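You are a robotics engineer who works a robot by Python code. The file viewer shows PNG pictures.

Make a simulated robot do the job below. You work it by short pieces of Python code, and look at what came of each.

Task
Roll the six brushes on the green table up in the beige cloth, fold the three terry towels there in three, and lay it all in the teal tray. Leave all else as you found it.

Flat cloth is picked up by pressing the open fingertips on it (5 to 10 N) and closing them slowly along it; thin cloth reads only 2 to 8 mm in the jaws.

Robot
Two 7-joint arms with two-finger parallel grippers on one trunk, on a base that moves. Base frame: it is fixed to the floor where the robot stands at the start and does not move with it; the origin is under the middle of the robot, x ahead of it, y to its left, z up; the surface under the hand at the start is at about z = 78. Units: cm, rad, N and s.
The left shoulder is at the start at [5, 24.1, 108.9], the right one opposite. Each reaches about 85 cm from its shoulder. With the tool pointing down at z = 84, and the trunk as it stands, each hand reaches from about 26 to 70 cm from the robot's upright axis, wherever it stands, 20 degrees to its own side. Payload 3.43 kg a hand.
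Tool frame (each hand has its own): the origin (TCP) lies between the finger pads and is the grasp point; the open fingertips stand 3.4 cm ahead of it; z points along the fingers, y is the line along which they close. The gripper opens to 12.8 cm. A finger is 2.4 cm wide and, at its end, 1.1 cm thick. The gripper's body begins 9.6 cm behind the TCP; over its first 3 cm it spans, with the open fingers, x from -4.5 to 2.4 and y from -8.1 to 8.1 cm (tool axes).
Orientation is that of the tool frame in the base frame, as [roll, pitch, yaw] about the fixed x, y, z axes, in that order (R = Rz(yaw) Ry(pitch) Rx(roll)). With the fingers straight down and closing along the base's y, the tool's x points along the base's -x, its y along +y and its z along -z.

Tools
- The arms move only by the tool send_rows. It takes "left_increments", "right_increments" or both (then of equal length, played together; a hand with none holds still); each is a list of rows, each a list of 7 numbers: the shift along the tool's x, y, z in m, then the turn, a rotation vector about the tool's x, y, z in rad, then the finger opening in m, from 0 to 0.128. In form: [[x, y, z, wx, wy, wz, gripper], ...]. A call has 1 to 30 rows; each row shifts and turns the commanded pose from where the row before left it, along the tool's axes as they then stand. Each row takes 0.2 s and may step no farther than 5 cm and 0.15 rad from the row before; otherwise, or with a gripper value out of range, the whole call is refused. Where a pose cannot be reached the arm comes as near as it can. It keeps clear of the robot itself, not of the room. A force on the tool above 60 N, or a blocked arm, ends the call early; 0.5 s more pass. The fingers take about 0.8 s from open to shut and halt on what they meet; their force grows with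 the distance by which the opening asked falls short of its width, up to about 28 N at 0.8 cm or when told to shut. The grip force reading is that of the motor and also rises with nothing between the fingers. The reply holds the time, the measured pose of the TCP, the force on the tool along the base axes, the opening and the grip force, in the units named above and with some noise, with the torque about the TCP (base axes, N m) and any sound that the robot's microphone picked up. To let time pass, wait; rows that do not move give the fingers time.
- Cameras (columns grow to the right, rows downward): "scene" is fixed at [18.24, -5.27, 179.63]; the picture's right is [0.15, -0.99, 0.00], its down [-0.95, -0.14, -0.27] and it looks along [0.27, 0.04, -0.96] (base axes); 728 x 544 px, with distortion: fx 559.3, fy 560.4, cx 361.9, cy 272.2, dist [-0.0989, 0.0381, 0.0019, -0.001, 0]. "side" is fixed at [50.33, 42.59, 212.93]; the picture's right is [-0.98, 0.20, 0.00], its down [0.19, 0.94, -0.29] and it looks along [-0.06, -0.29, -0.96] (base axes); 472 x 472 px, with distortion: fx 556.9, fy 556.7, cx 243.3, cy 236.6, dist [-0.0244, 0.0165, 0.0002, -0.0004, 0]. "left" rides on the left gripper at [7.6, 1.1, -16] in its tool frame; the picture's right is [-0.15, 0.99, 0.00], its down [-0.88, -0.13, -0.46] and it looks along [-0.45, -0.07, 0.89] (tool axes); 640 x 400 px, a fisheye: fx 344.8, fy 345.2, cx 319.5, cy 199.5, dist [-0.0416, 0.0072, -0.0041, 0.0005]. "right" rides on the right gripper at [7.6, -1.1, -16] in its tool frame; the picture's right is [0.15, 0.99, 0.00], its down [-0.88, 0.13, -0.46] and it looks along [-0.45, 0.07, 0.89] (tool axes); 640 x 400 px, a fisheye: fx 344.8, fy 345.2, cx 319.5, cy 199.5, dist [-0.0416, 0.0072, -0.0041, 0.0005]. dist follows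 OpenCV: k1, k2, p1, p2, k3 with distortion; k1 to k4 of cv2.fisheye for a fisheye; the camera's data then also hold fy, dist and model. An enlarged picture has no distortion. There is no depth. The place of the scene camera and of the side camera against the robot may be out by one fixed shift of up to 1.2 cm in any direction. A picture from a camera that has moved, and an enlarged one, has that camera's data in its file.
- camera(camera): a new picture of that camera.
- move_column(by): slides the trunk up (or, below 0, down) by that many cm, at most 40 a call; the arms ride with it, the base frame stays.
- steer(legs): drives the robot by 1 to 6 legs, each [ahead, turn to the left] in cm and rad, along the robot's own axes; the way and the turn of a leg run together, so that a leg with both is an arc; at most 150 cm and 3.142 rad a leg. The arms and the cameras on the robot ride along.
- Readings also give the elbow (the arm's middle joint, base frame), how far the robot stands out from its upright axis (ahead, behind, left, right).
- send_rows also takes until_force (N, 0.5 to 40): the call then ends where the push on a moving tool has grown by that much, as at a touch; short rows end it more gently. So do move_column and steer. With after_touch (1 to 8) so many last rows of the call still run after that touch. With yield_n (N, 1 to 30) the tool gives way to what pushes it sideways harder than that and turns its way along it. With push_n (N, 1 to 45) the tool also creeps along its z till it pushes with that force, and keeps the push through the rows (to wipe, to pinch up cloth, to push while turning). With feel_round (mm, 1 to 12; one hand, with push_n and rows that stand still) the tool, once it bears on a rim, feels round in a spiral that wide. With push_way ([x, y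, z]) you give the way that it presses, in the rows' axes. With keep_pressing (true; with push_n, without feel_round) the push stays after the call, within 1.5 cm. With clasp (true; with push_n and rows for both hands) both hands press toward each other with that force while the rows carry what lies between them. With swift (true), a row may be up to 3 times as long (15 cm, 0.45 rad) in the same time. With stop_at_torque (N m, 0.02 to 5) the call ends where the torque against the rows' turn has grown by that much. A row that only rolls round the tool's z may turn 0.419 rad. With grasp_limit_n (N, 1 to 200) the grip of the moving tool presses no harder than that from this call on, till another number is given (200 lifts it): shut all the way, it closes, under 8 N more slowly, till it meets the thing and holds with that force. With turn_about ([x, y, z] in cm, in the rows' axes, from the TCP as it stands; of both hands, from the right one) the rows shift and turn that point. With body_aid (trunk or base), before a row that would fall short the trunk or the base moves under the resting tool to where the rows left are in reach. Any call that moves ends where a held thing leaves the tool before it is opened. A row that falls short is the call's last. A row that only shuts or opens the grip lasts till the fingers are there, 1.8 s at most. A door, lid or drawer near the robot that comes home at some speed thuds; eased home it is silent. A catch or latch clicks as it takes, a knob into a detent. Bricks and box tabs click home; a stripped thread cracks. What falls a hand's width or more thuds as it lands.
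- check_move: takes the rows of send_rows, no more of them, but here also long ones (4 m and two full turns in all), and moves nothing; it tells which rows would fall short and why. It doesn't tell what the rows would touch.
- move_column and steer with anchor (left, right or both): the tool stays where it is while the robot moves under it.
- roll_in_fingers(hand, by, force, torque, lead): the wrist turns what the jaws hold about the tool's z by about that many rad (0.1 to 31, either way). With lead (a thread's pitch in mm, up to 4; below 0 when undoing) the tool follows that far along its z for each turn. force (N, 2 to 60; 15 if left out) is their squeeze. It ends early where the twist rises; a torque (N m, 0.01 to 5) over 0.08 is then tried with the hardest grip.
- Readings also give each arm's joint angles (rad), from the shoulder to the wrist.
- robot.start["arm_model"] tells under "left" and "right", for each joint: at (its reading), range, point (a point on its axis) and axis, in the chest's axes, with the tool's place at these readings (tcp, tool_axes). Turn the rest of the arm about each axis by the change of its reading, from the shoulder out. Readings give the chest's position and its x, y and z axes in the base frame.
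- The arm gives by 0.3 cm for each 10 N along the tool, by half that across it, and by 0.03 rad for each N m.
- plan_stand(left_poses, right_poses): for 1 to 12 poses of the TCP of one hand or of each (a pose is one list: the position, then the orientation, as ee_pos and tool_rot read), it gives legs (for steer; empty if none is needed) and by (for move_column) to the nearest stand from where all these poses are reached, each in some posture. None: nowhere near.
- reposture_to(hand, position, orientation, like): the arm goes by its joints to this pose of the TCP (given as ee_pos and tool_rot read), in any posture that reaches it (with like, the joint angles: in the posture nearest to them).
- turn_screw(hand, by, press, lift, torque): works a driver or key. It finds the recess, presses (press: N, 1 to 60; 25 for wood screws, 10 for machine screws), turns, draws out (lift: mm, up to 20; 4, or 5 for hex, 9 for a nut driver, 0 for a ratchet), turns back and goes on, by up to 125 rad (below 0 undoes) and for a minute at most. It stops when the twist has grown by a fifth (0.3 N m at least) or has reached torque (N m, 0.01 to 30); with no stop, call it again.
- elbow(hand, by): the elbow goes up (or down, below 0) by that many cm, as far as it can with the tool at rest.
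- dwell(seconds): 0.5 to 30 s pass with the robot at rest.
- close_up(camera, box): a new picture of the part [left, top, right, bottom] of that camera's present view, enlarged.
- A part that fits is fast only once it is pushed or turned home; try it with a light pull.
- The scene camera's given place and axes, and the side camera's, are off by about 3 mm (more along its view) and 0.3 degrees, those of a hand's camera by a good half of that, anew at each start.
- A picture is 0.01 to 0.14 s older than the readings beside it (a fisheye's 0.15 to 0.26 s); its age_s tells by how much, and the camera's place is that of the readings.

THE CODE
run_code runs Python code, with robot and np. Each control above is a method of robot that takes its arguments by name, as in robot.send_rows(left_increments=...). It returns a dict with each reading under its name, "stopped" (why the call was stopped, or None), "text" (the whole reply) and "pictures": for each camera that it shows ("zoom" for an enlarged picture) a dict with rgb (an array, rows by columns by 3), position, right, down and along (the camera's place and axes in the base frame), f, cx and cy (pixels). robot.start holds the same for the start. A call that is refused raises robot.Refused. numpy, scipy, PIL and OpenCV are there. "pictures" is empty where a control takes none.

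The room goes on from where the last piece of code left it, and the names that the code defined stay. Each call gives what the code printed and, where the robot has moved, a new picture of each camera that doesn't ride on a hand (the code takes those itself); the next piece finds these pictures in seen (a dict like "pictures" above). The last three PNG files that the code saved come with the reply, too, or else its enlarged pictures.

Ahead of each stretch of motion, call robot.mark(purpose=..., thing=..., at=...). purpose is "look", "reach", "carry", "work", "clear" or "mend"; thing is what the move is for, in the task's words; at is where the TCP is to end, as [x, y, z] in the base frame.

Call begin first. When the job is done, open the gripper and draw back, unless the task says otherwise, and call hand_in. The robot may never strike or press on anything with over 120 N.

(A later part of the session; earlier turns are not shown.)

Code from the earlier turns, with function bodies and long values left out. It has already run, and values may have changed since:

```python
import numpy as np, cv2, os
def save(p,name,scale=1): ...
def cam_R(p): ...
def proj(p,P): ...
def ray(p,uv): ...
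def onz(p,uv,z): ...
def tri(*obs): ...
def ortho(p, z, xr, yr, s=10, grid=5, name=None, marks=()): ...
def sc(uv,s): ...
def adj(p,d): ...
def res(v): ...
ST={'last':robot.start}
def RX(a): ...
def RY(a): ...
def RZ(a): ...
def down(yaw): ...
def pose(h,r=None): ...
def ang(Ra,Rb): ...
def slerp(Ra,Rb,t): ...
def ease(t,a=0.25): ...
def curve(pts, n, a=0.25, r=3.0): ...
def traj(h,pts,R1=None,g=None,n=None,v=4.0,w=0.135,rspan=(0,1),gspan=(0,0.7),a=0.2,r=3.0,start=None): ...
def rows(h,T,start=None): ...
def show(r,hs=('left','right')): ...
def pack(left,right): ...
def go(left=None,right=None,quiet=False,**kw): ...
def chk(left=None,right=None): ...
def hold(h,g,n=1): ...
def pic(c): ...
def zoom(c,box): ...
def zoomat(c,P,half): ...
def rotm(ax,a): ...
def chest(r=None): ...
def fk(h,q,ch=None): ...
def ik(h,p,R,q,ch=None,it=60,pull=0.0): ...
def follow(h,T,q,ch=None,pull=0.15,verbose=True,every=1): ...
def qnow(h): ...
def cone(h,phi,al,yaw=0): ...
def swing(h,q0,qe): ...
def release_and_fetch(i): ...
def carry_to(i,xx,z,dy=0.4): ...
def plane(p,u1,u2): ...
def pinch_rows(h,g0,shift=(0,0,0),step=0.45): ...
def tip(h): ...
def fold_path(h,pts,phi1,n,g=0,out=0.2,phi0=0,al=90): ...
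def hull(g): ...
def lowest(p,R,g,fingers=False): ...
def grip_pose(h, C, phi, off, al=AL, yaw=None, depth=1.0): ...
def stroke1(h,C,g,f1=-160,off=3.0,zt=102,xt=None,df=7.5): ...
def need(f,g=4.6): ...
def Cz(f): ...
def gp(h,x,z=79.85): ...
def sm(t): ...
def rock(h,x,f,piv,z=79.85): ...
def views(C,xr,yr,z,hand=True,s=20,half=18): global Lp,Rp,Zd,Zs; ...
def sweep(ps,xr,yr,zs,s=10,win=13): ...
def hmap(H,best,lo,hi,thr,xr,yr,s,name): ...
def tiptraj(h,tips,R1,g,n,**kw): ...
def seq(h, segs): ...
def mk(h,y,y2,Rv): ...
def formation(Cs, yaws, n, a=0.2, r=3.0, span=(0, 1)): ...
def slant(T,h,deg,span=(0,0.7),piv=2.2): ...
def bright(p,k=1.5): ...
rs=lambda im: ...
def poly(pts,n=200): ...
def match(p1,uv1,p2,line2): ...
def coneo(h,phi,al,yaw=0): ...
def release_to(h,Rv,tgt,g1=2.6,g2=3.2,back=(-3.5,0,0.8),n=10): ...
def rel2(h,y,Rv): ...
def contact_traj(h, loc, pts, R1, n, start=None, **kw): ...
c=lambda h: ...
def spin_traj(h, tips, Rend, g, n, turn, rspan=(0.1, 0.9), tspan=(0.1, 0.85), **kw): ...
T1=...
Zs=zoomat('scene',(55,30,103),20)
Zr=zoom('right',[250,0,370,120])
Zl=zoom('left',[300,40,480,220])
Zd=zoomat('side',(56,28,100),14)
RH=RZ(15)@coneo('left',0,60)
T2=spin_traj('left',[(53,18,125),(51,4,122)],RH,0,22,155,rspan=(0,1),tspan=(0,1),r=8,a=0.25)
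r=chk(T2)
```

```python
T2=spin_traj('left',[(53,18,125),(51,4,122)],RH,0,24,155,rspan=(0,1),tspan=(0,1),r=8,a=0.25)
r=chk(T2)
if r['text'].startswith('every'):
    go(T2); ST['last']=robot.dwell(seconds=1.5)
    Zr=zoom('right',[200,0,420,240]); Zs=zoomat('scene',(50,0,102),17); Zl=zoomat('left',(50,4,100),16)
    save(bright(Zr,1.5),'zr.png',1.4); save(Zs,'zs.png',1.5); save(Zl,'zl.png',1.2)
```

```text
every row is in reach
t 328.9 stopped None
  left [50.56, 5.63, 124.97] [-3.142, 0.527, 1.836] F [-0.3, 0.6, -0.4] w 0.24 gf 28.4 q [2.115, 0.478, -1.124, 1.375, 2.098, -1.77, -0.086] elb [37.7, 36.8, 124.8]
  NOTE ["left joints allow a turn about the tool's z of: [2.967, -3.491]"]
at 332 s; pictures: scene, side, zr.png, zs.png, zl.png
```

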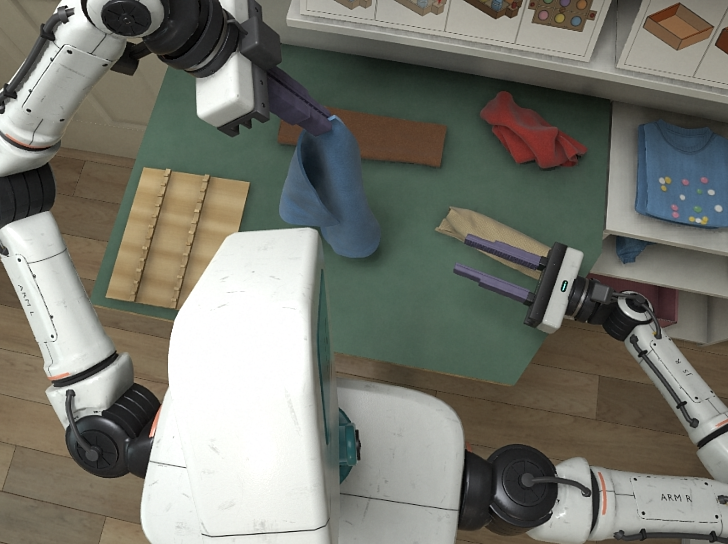

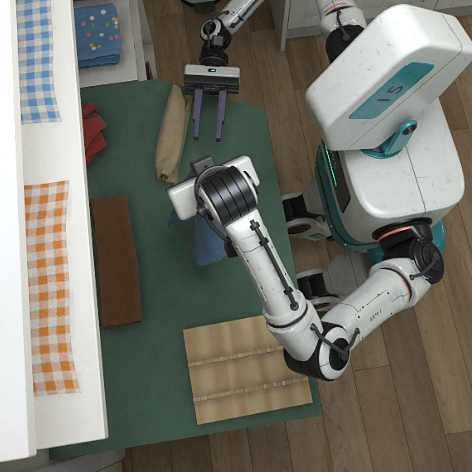

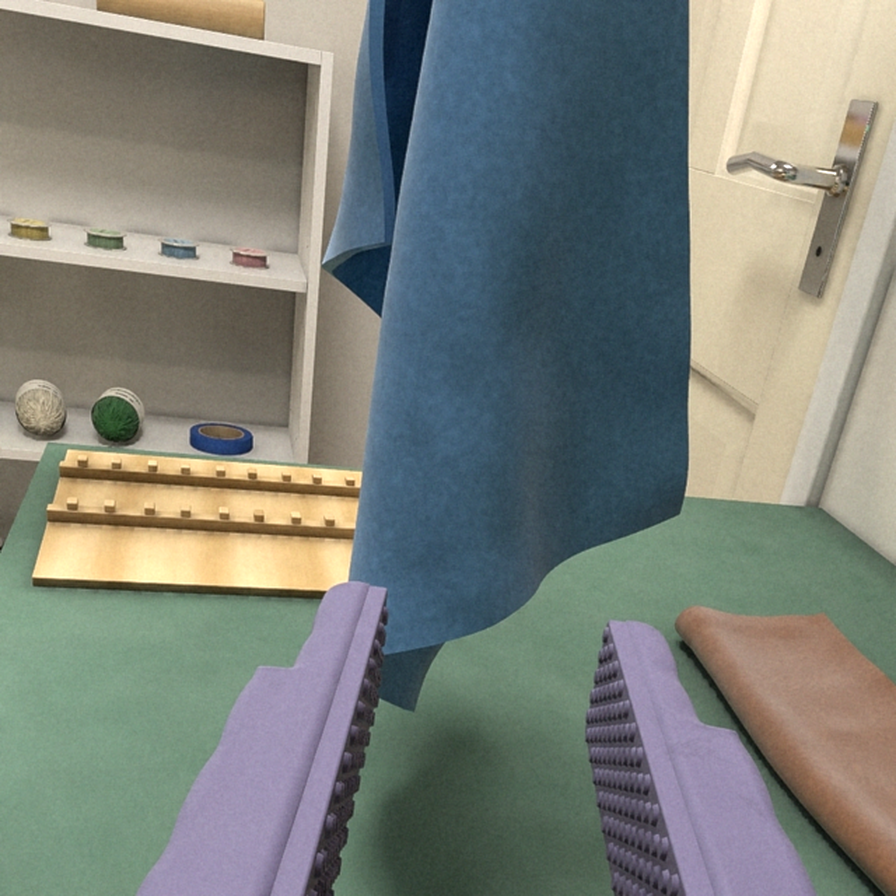

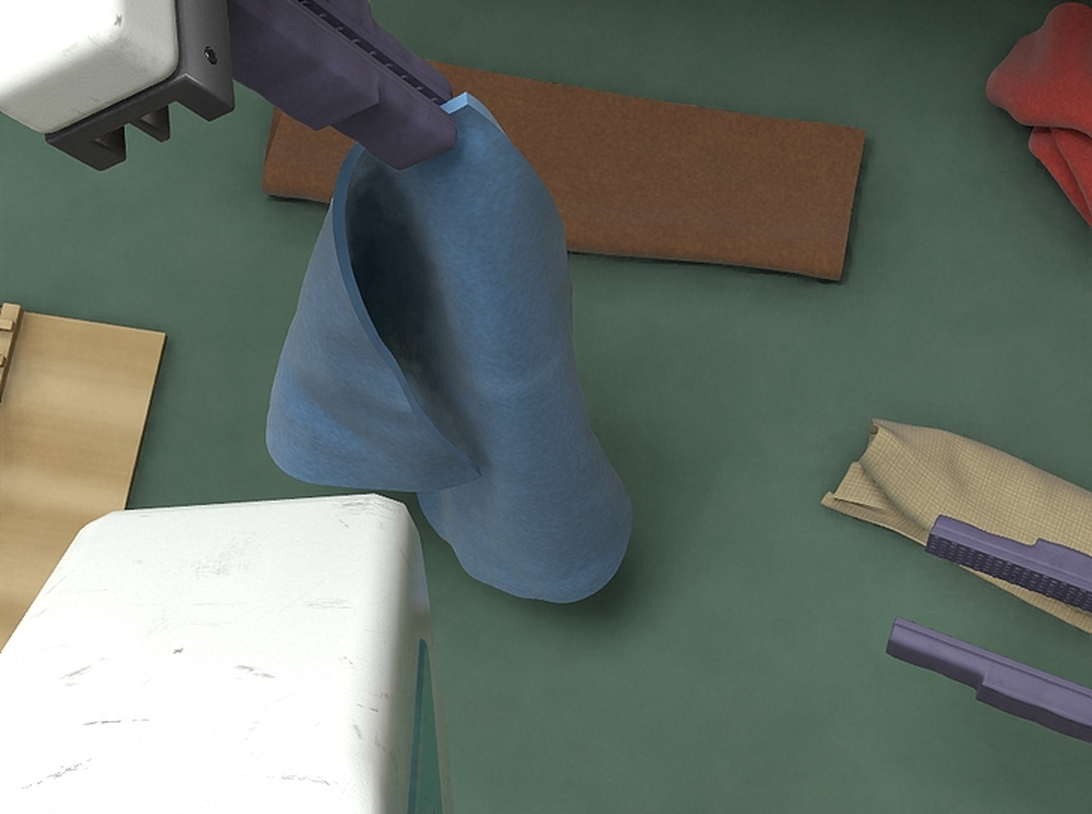

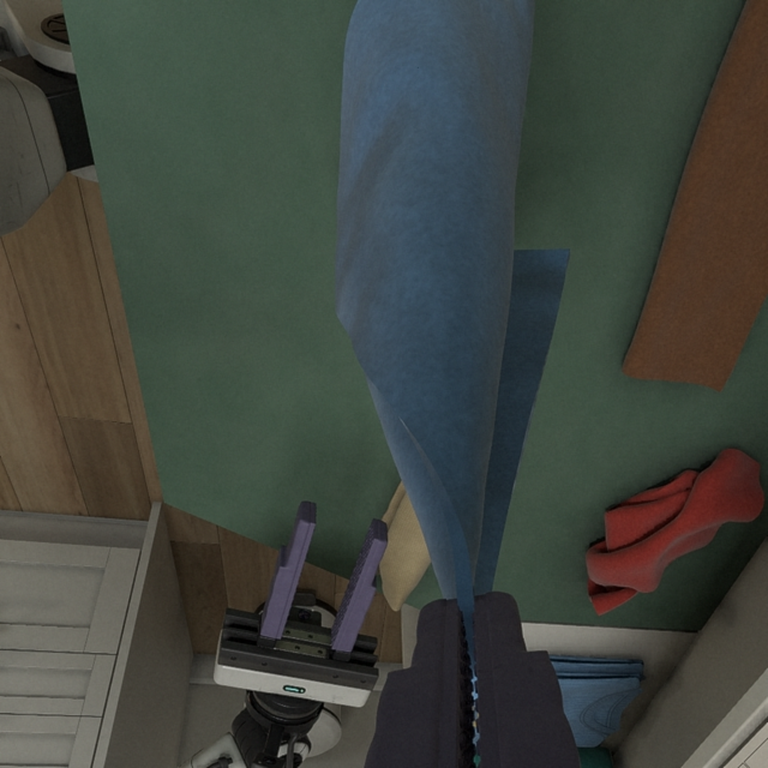

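```python
Zl=zoomat('left',(55,4,94),9); Zd=zoomat('side',(55,4,95),8); Zr=zoomat('right',(54,3,95),12)
save(bright(Zl,1.6),'zl.png',1.2); save(bright(Zd,1.4),'zd.png',1.6); save(bright(Zr,1.4),'zr.png',1.2)
```

```text
at 334 s; pictures: zl.png, zd.png, zr.png
```

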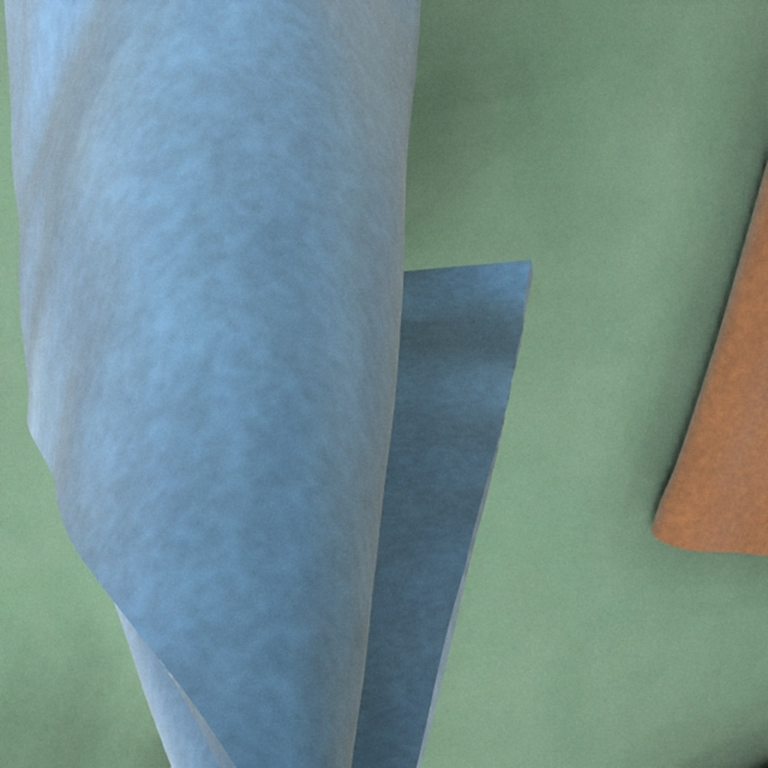

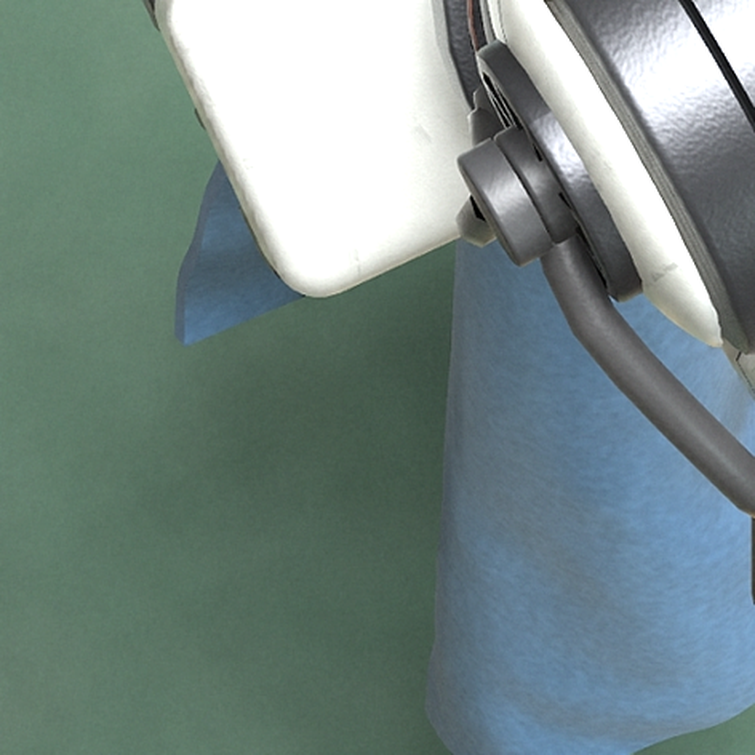

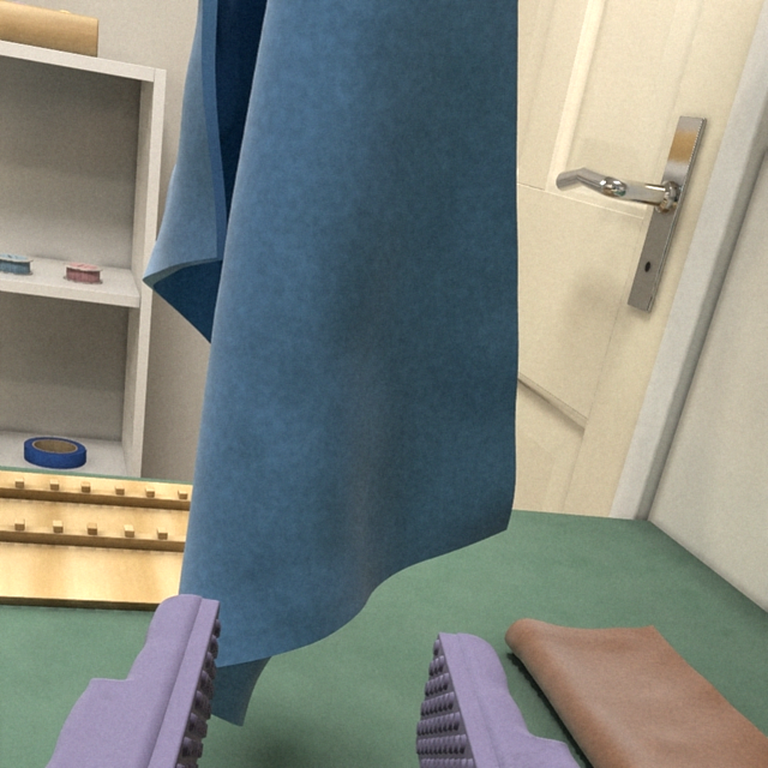

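```python
D1=tri((Zl,sc((529,262),1.2)),(Zd,sc((180,342),1.6)),(Zr,sc((508,529),1.2))); print(D1,np.linalg.norm(D1[0]-tip('left')),tip('left'))
lb=[sc(uv,1.2) for uv in [(508,529),(460,548),(410,568),(378,585),(355,618),(300,648),(225,665)]]
for uv in [(470,266),(410,271)]: print(match(Zl,sc(uv,1.2),Zr,lb))
print('B',tri((Zr,sc((218,260),1.2)),(Zs,sc((480,474),1.5))))
```

```text
(array([59.41,  1.24, 91.85]), array([0.11, 0.1 , 0.02])) 31.441833283741943 [ 51.01107839   3.9844728  122.02473886]
(array([58.12,  0.8 , 91.47]), np.float64(0.03))
(array([56.71,  0.34, 91.07]), np.float64(0.01))
B (array([47.91,  2.67, 99.51]), array([0., 0.]))
at 334 s; pictures: none, as the robot has not moved
```

```python
robot.mark(purpose='work',thing='blue towel (turn its free corner to the right hand)',at=[52,5,125])
TL=seq('left',[dict(tips=[(52.5,3.5,122.2)],R=coneo('left',0,60)@RZ(68),g=0,n=16,a=0.35)])
TR=seq('right',[dict(tips=[(48.5,-13,94)],R=cone('right',0,5,-5),g=4,n=16)])
print(max(ang(TL[i][1],TL[i+1][1]) for i in range(15)))
r=chk(TL,TR)
if r['text'].startswith('every'):
    go(TL,TR); ST['last']=robot.dwell(seconds=2)
    Zr=zoomat('right',(49,-3,94),10); Zs=zoomat('scene',(50,-1,95),11)
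    save(bright(Zr,1.5),'zr.png',1.4); save(Zs,'zs.png',1.5)
```

```text
0.13669901024780776
every row is in reach
t 337.0 stopped None
  left [52.47, 5.18, 125.16] [2.655, 0.182, 0.332] F [-0.7, -0.5, 1.1] w 0.24 gf 28.1 q [2.066, 0.365, -1.072, 1.145, 2.094, -1.89, -1.607] elb [39.5, 33.5, 124.3]
  right [48.2, -16.32, 94.35] [3.124, -1.482, 1.497] F [-1.5, 5.0, -2.7] w 4.03 gf 0.1 q [1.363, 1.365, -1.766, 1.932, -0.009, 0.89, -1.96] elb [21.9, -54.1, 107.2]
  NOTE ["left joints allow a turn about the tool's z of: [1.396, -4.887]", "right joints allow a turn about the tool's z of: [5.236, -1.047]"]
at 340 s; pictures: scene, side, zr.png, zs.png
```

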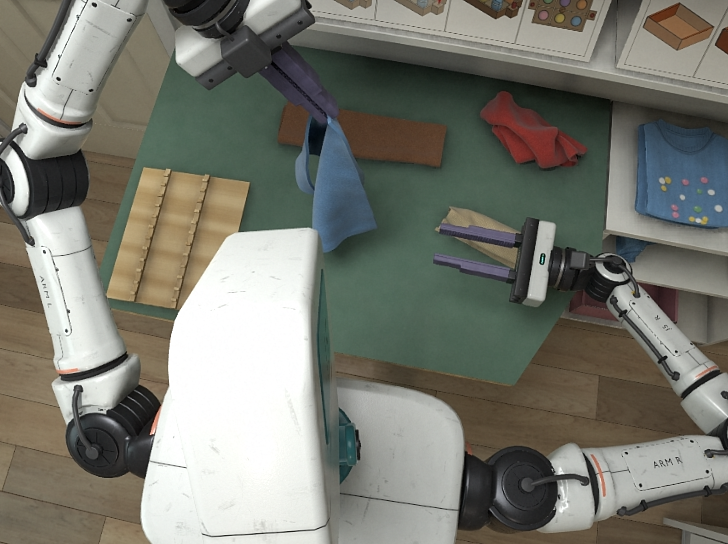

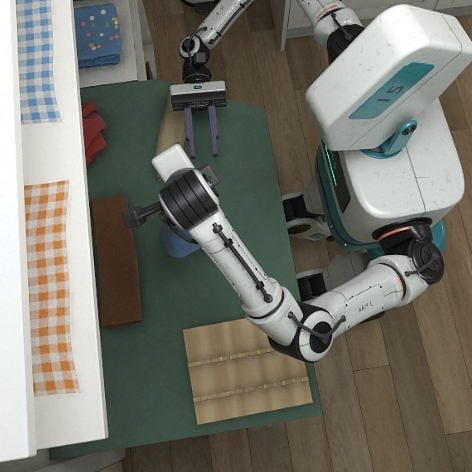

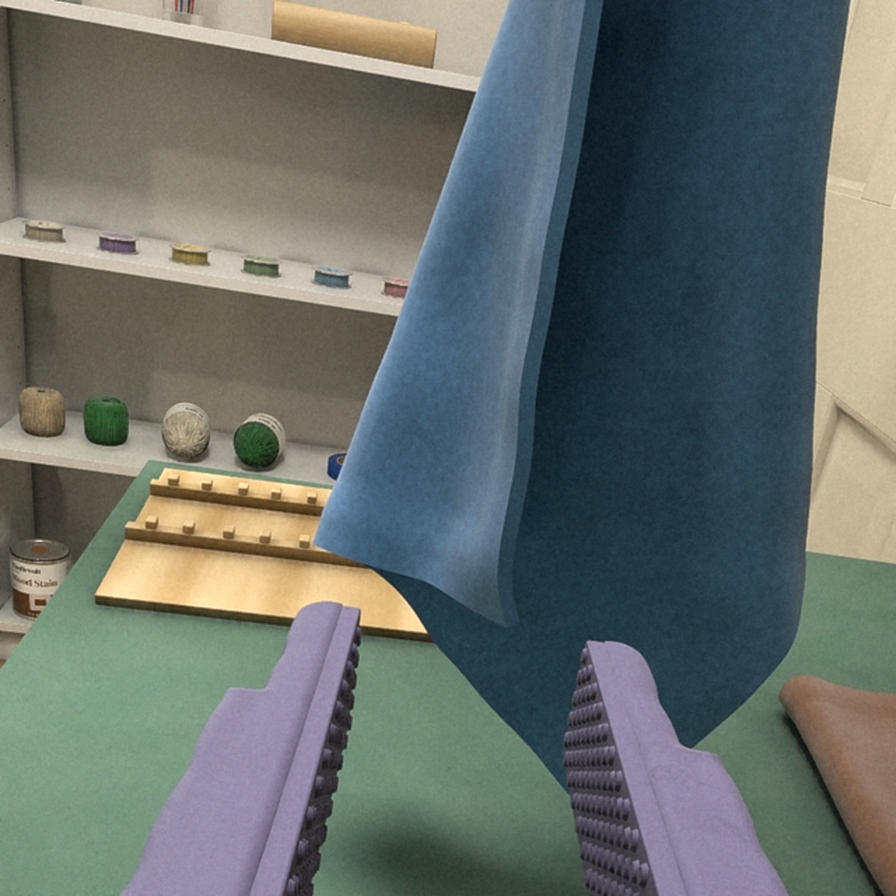

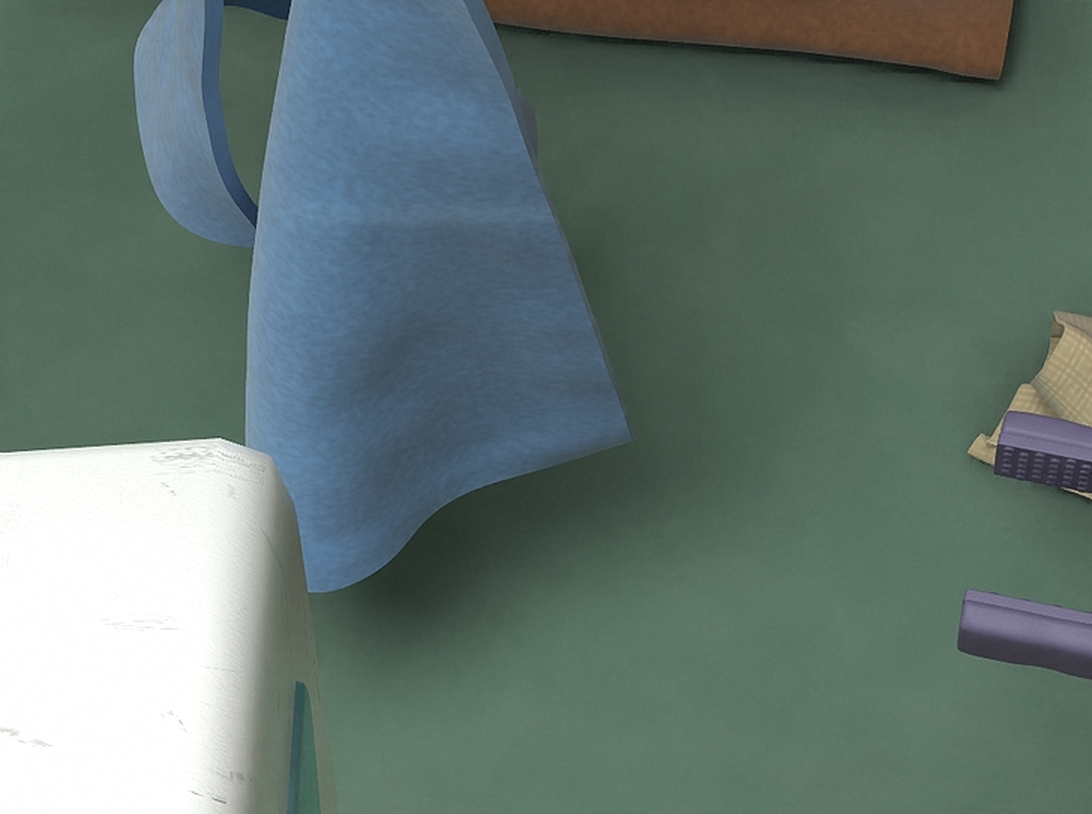

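```python
D1=tri((Zr,sc((512,626),1.4)),(Zs,sc((632,439),1.5))); print(D1,np.linalg.norm(D1[0]-tip('left')))
ls=[sc(uv,1.5) for uv in [(632,439),(600,345),(560,235),(520,120),(485,10)]]
for uv in [(508,560),(516,490),(530,390)]: print('up',match(Zr,sc(uv,1.4),Zs,ls))
lb=[sc(uv,1.5) for uv in [(632,440),(560,464),(480,488),(430,518),(390,565),(330,592)]]
for uv in [(480,610),(455,594),(430,583),(380,569)]: print('bottom',match(Zr,sc(uv,1.4),Zs,lb))
Zr2=zoomat('right',(49,-3,94),10); Zs2=zoomat('scene',(50,-1,95),11)
save(np.hstack([rs(bright(Zr2,1.5)),rs(Zs2['rgb'])]),'z1.png',1)
```

```text
(array([51.05, -3.21, 90.95]), array([0.02, 0.02])) 31.99520927609197
up (array([50.64, -3.11, 92.8 ]), np.float64(0.0))
up (array([50.55, -2.87, 94.64]), np.float64(0.02))
up (array([50.52, -2.51, 97.11]), np.float64(0.02))
bottom (array([50.33, -1.76, 90.71]), np.float64(0.01))
bottom (array([49.71, -0.43, 90.56]), np.float64(0.0))
bottom (array([49.07,  1.03, 90.23]), np.float64(0.01))
bottom (array([47.58,  2.54, 89.91]), np.float64(0.0))
at 341 s; pictures: z1.png
```

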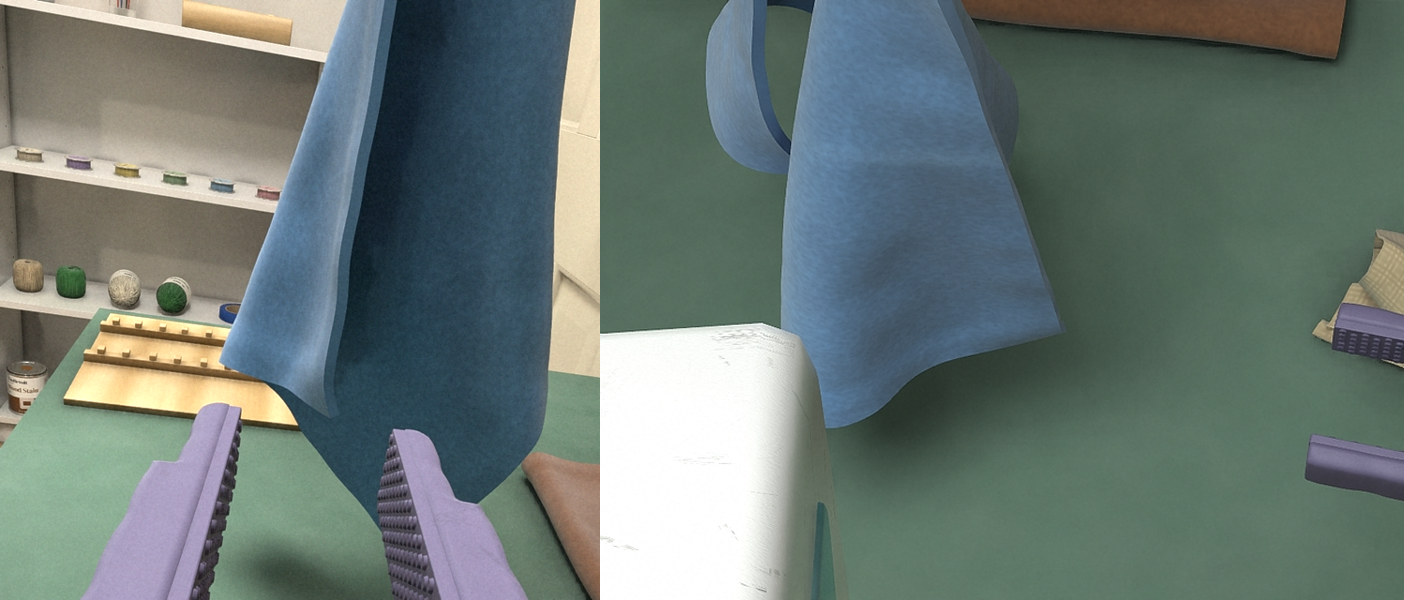

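```python
tD=np.array([49.8,-1.45,92.25]); RD=cone('right',0,3,12)
robot.mark(purpose='reach',thing='blue towel (second corner)',at=list(np.round(tD-3.4*RD[:,2],1)))
TR=seq('right',[dict(tips=[tD-5*RD[:,2],tD],R=RD,g=4.0,n=8,rspan=(0,0.6))])
r=chk(right=TR)
if r['text'].startswith('every'):
    go(right=TR)
    Zr=zoomat('right',tD,6); Zs=zoomat('scene',tD,7)
    save(np.hstack([rs(bright(Zr,1.6)),rs(Zs['rgb'])]),'z1.png',1)
```

```text
every row is in reach
t 342.8 stopped None
  right [50.47, -4.76, 92.41] [-3.075, -1.517, 1.716] F [-1.5, 5.6, -3.6] w 4.03 gf 0.0 q [1.349, 0.881, -1.761, 1.646, -0.009, 0.991, -1.948] elb [34.6, -46.8, 104.2]
  NOTE ["right joints allow a turn about the tool's z of: [5.411, -1.745]"]
at 344 s; pictures: scene, side, z1.png
```

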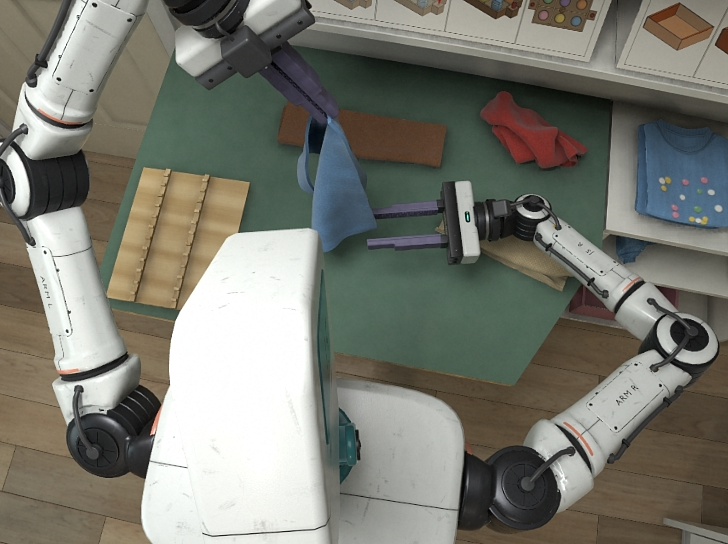

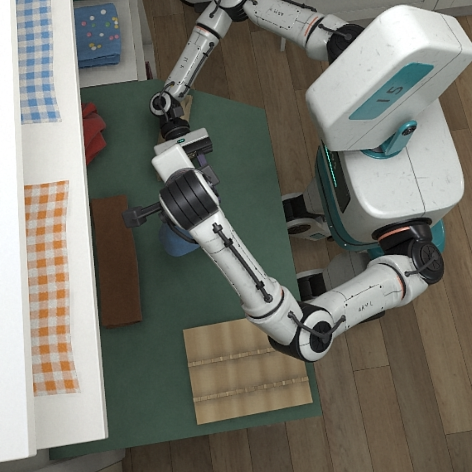

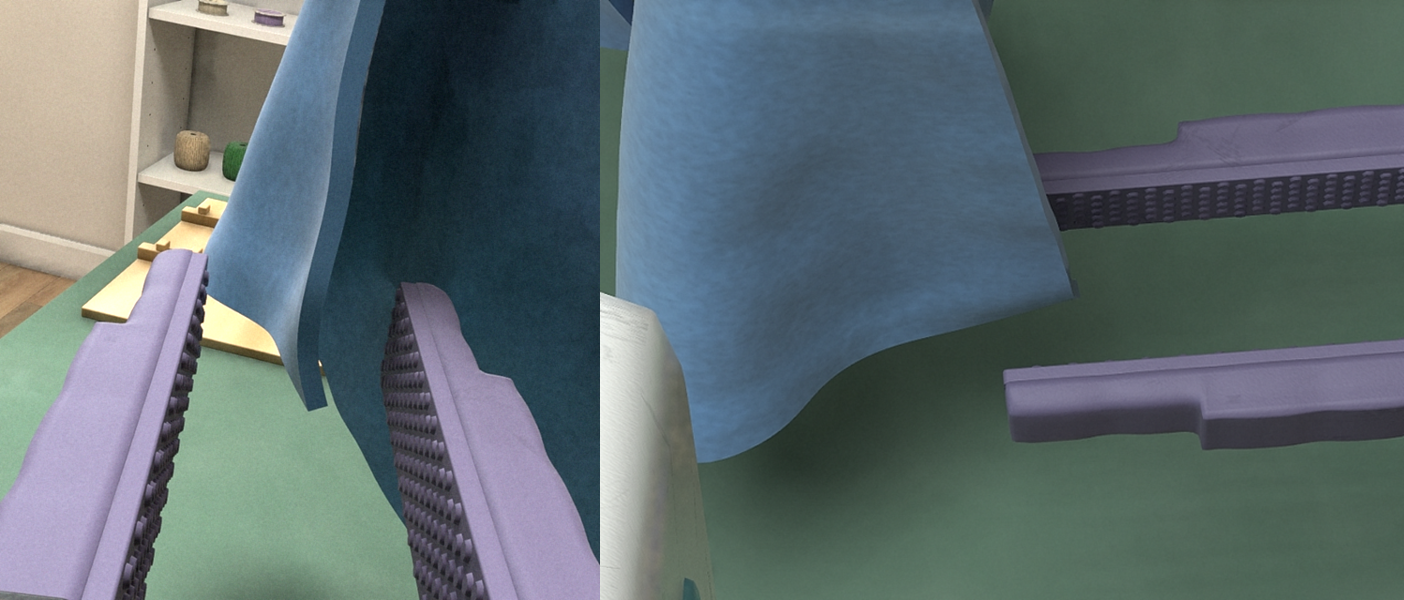

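```python
pr,Rr=pose('right')
go(right=[(pr+np.array([0.1,0.15,0]),Rr,2.6),(pr+np.array([0.2,0.25,0]),Rr,0),(pr+np.array([0.2,0.25,0]),Rr,0)])
TL=seq('left',[dict(tips=[(50,13,116),(47.2,18.9,108)],R=coneo('left',0,50),g=0,n=18,r=8)])
TR=seq('right',[dict(tips=[(48.5,-9,98),(47.2,-10.5,108)],R=cone('right',0,68),g=0,n=18,r=8)])
print([round(float(np.linalg.norm((a[0]+3.4*a[1][:,2])-(b[0]+3.4*b[1][:,2]))),1) for a,b in zip(TL,TR)])
r=chk(TL,TR)
if r['text'].startswith('every') and ST['last']['right_gripper_width']>0.15:
    robot.mark(purpose='work',thing='blue towel (spread it)',at=list(np.round(TR[-1][0],1)))
    go(TL,TR)
    Lp=pic('left'); Rp=pic('right')
    save(np.vstack([bright(Lp,1.2),bright(Rp,1.2)]),'h.png',1.5); save(bright(zoomat('side',(47,4,98),22),1.2),'zd.png',2); save(zoomat('scene',(47,4,96),22),'zs.png',1.3)
```

```text
t 344.5 stopped None
  right [50.62, -4.5, 92.41] [-3.074, -1.517, 1.714] F [-0.8, 4.9, -3.7] w 0.28 gf 27.7 q [1.349, 0.873, -1.759, 1.641, -0.009, 0.988, -1.946] elb [34.8, -46.6, 104.1]
  NOTE ["right joints allow a turn about the tool's z of: [5.411, -1.745]"]
[30.3, 29.8, 29.1, 28.3, 27.7, 27.4, 27.2, 27.0, 26.9, 26.9, 26.9, 27.0, 27.2, 27.6, 28.2, 28.8, 29.3, 29.4]
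every row is in reach
t 348.8 stopped None
  left [47.24, 21.05, 110.51] [-3.14, 0.7, 1.569] F [-1.4, -0.2, 1.9] w 0.24 gf 27.9 q [1.749, 1.171, -1.143, 1.829, 2.314, -1.6, -0.681] elb [27.3, 52.0, 112.5]
  right [47.21, -11.82, 111.13] [-3.142, -0.386, 1.569] F [-0.2, 2.7, -1.6] w 0.28 gf 27.9 q [2.512, 0.75, -1.99, 1.805, -0.651, 1.375, -0.628] elb [28.7, -43.9, 128.1]
  NOTE ["left joints allow a turn about the tool's z of: [2.443, -3.84]", "right joints allow a turn about the tool's z of: [4.014, -2.618]"]
at 351 s; pictures: scene, side, h.png, zd.png, zs.png
```

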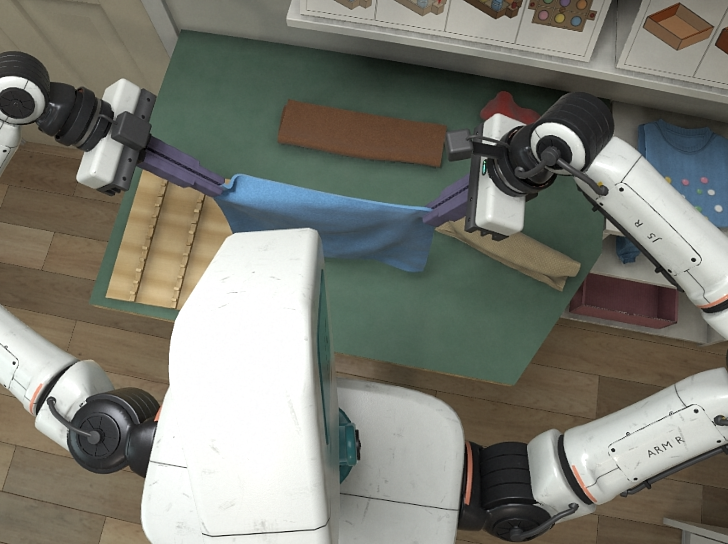

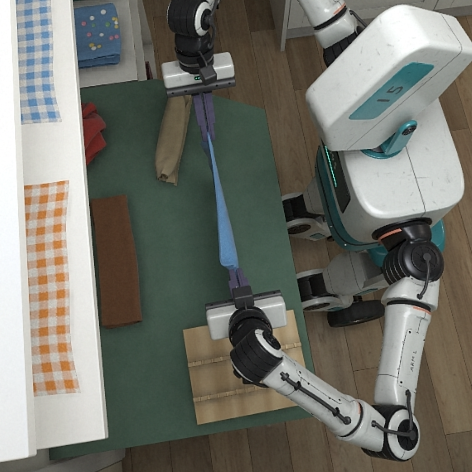

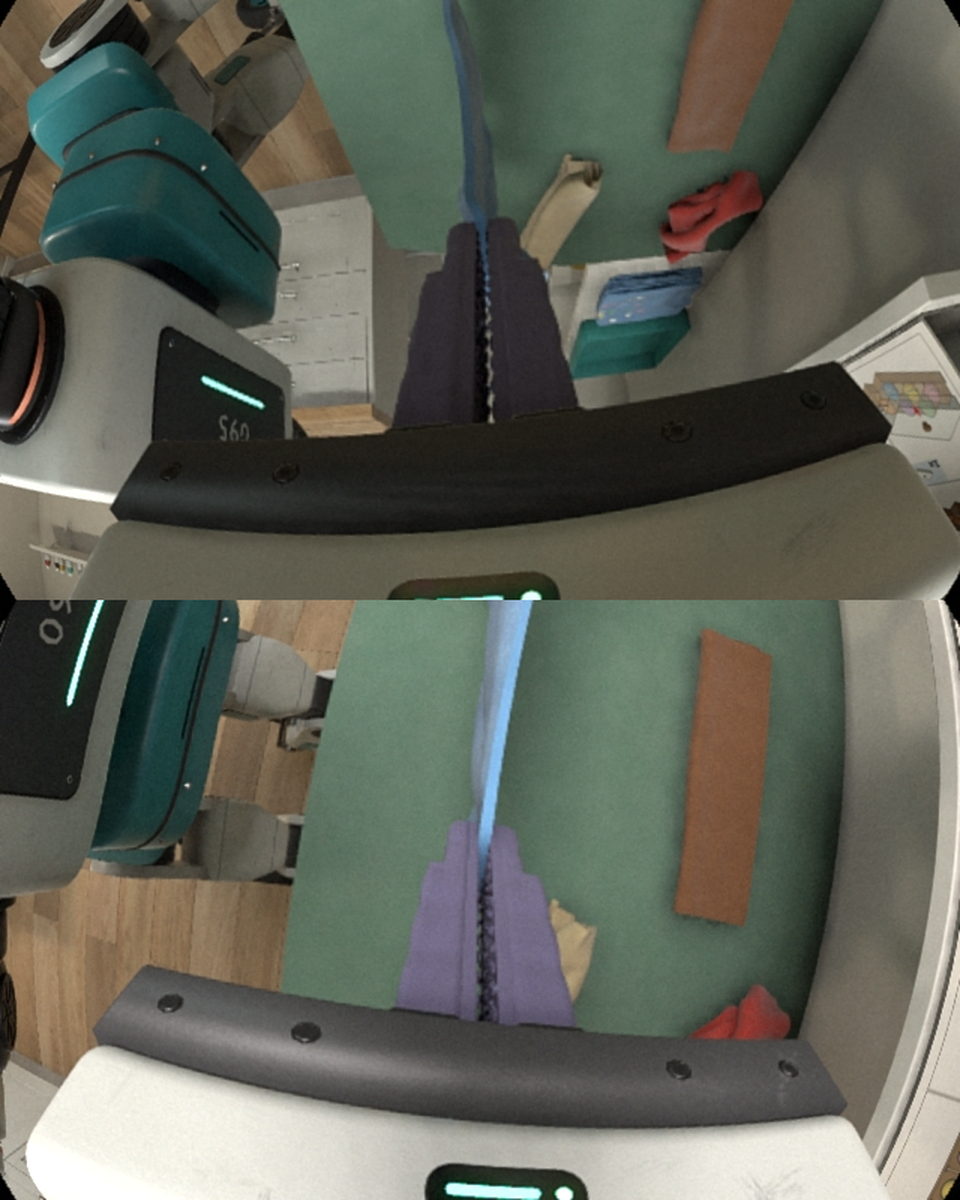

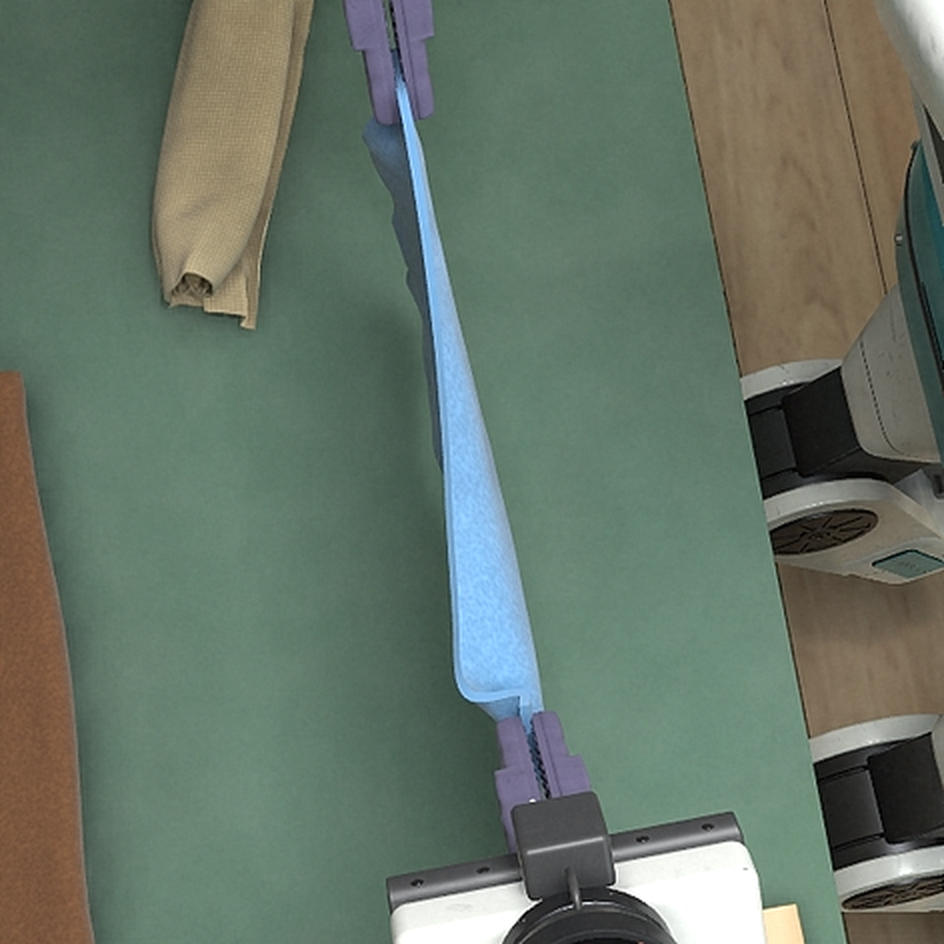

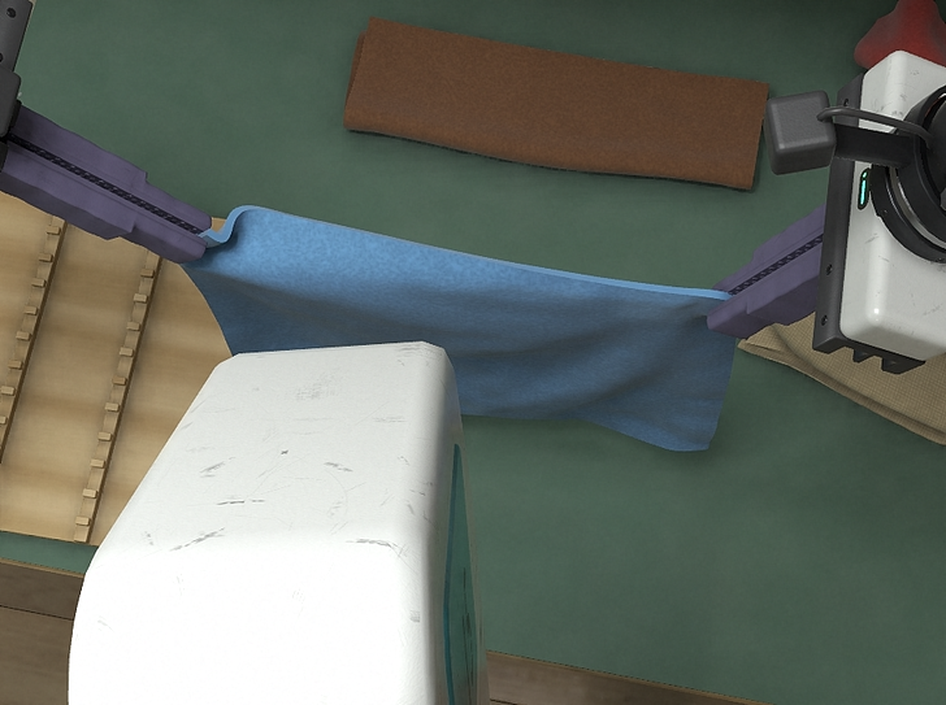

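```python
TL=seq('left',[dict(tips=[(49.5,19.0,102.8),(69.4,19.0,84.5)],R=coneo('left',-22,50),g=0,n=16,r=4)])
TR=seq('right',[dict(tips=[(49.6,-10.6,103.2),(69.9,-10.6,84.5)],R=cone('right',-24,68),g=0,n=16,r=4)])
follow('left',TL,qnow('left'),every=4); follow('right',TR,qnow('right'),every=3)
r=chk(TL,TR)
if r['text'].startswith('every'):
    robot.mark(purpose='work',thing='blue towel (lay it flat)',at=list(np.round(TR[-1][0],1)))
    go(TL,TR)
    views((60,4,79),(44,78),(-18,26),78.4,s=15,half=26,hand=False)
    Lp=pic('left'); Rp=pic('right'); save(np.vstack([bright(Lp,1.3),bright(Rp,1.3)]),'h.png',1.5)
```

```text
0 [ 47.4  21.1 110.1] [ 1.72  1.17 -1.11  1.83  2.3  -1.6  -0.68] err 0.00 0.000 margin 0.41 elb [ 27.  52. 112.] wr [ 47.  36. 128.]
4 [ 51.6  21.2 103.3] [ 1.49  1.19 -1.07  1.86  2.14 -1.45 -0.85] err 0.00 0.000 margin 0.56 elb [ 27.  52. 109.] wr [ 50.  36. 121.]
8 [58.7 21.2 96.3] [ 1.28  1.08 -1.03  1.72  1.95 -1.31 -1.06] err 0.00 0.000 margin 0.70 elb [ 30.  51. 106.] wr [ 55.  36. 114.]
12 [65.9 21.2 89.4] [ 1.1   0.91 -0.96  1.49  1.79 -1.2  -1.29] err 0.00 0.000 margin 0.81 elb [ 32.  48. 101.] wr [ 60.  36. 106.]
15 [68.4 21.2 86.9] [ 1.04  0.83 -0.89  1.38  1.72 -1.19 -1.38] err 0.00 0.000 margin 0.82 elb [34. 46. 99.] wr [ 62.  36. 104.]
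0 [ 47.4 -11.8 110.8] [ 2.3   0.8  -1.73  1.81 -0.8   1.47 -0.51] err 0.00 0.000 margin 0.54 elb [ 31. -45. 124.] wr [ 47. -21. 133.]
3 [ 50.1 -11.9 105.9] [ 2.05  0.83 -1.56  1.88 -1.04  1.44 -0.47] err 0.00 0.000 margin 0.57 elb [ 34. -46. 120.] wr [ 48. -21. 128.]
6 [ 55.4 -11.9 100.5] [ 1.87  0.82 -1.54  1.86 -1.26  1.33 -0.54] err 0.00 0.000 margin 0.66 elb [ 35. -45. 116.] wr [ 52. -21. 122.]
9 [ 60.7 -11.9  95.2] [ 1.71  0.79 -1.53  1.78 -1.46  1.22 -0.62] err 0.00 0.000 margin 0.74 elb [ 37. -45. 113.] wr [ 55. -21. 116.]
12 [ 66.1 -11.9  89.9] [ 1.55  0.73 -1.51  1.65 -1.63  1.09 -0.71] err 0.00 0.000 margin 0.86 elb [ 38. -43. 109.] wr [ 58. -21. 110.]
15 [ 68.6 -11.9  87.4] [ 1.47  0.69 -1.49  1.57 -1.71  1.03 -0.76] err 0.00 0.000 margin 0.94 elb [ 39. -42. 107.] wr [ 60. -21. 107.]
every row is in reach
t 354.4 stopped None
  left [68.49, 21.12, 86.97] [2.662, 0.637, 1.27] F [-1.1, 0.3, 1.9] w 0.24 gf 28.1 q [1.286, 0.909, -1.309, 1.379, 1.962, -1.011, -1.431] elb [33.8, 47.4, 104.1]
  right [68.64, -11.81, 87.38] [2.697, -0.351, 1.738] F [-1.9, 5.2, 1.1] w 0.28 gf 27.9 q [1.957, 0.578, -2.21, 1.567, -1.239, 0.614, -0.834] elb [39.3, -39.7, 118.4]
  NOTE ["left joints allow a turn about the tool's z of: [1.571, -4.887]", "right joints allow a turn about the tool's z of: [4.014, -2.094]"]
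at 354 s; pictures: scene, side, o1.png, h.png
```

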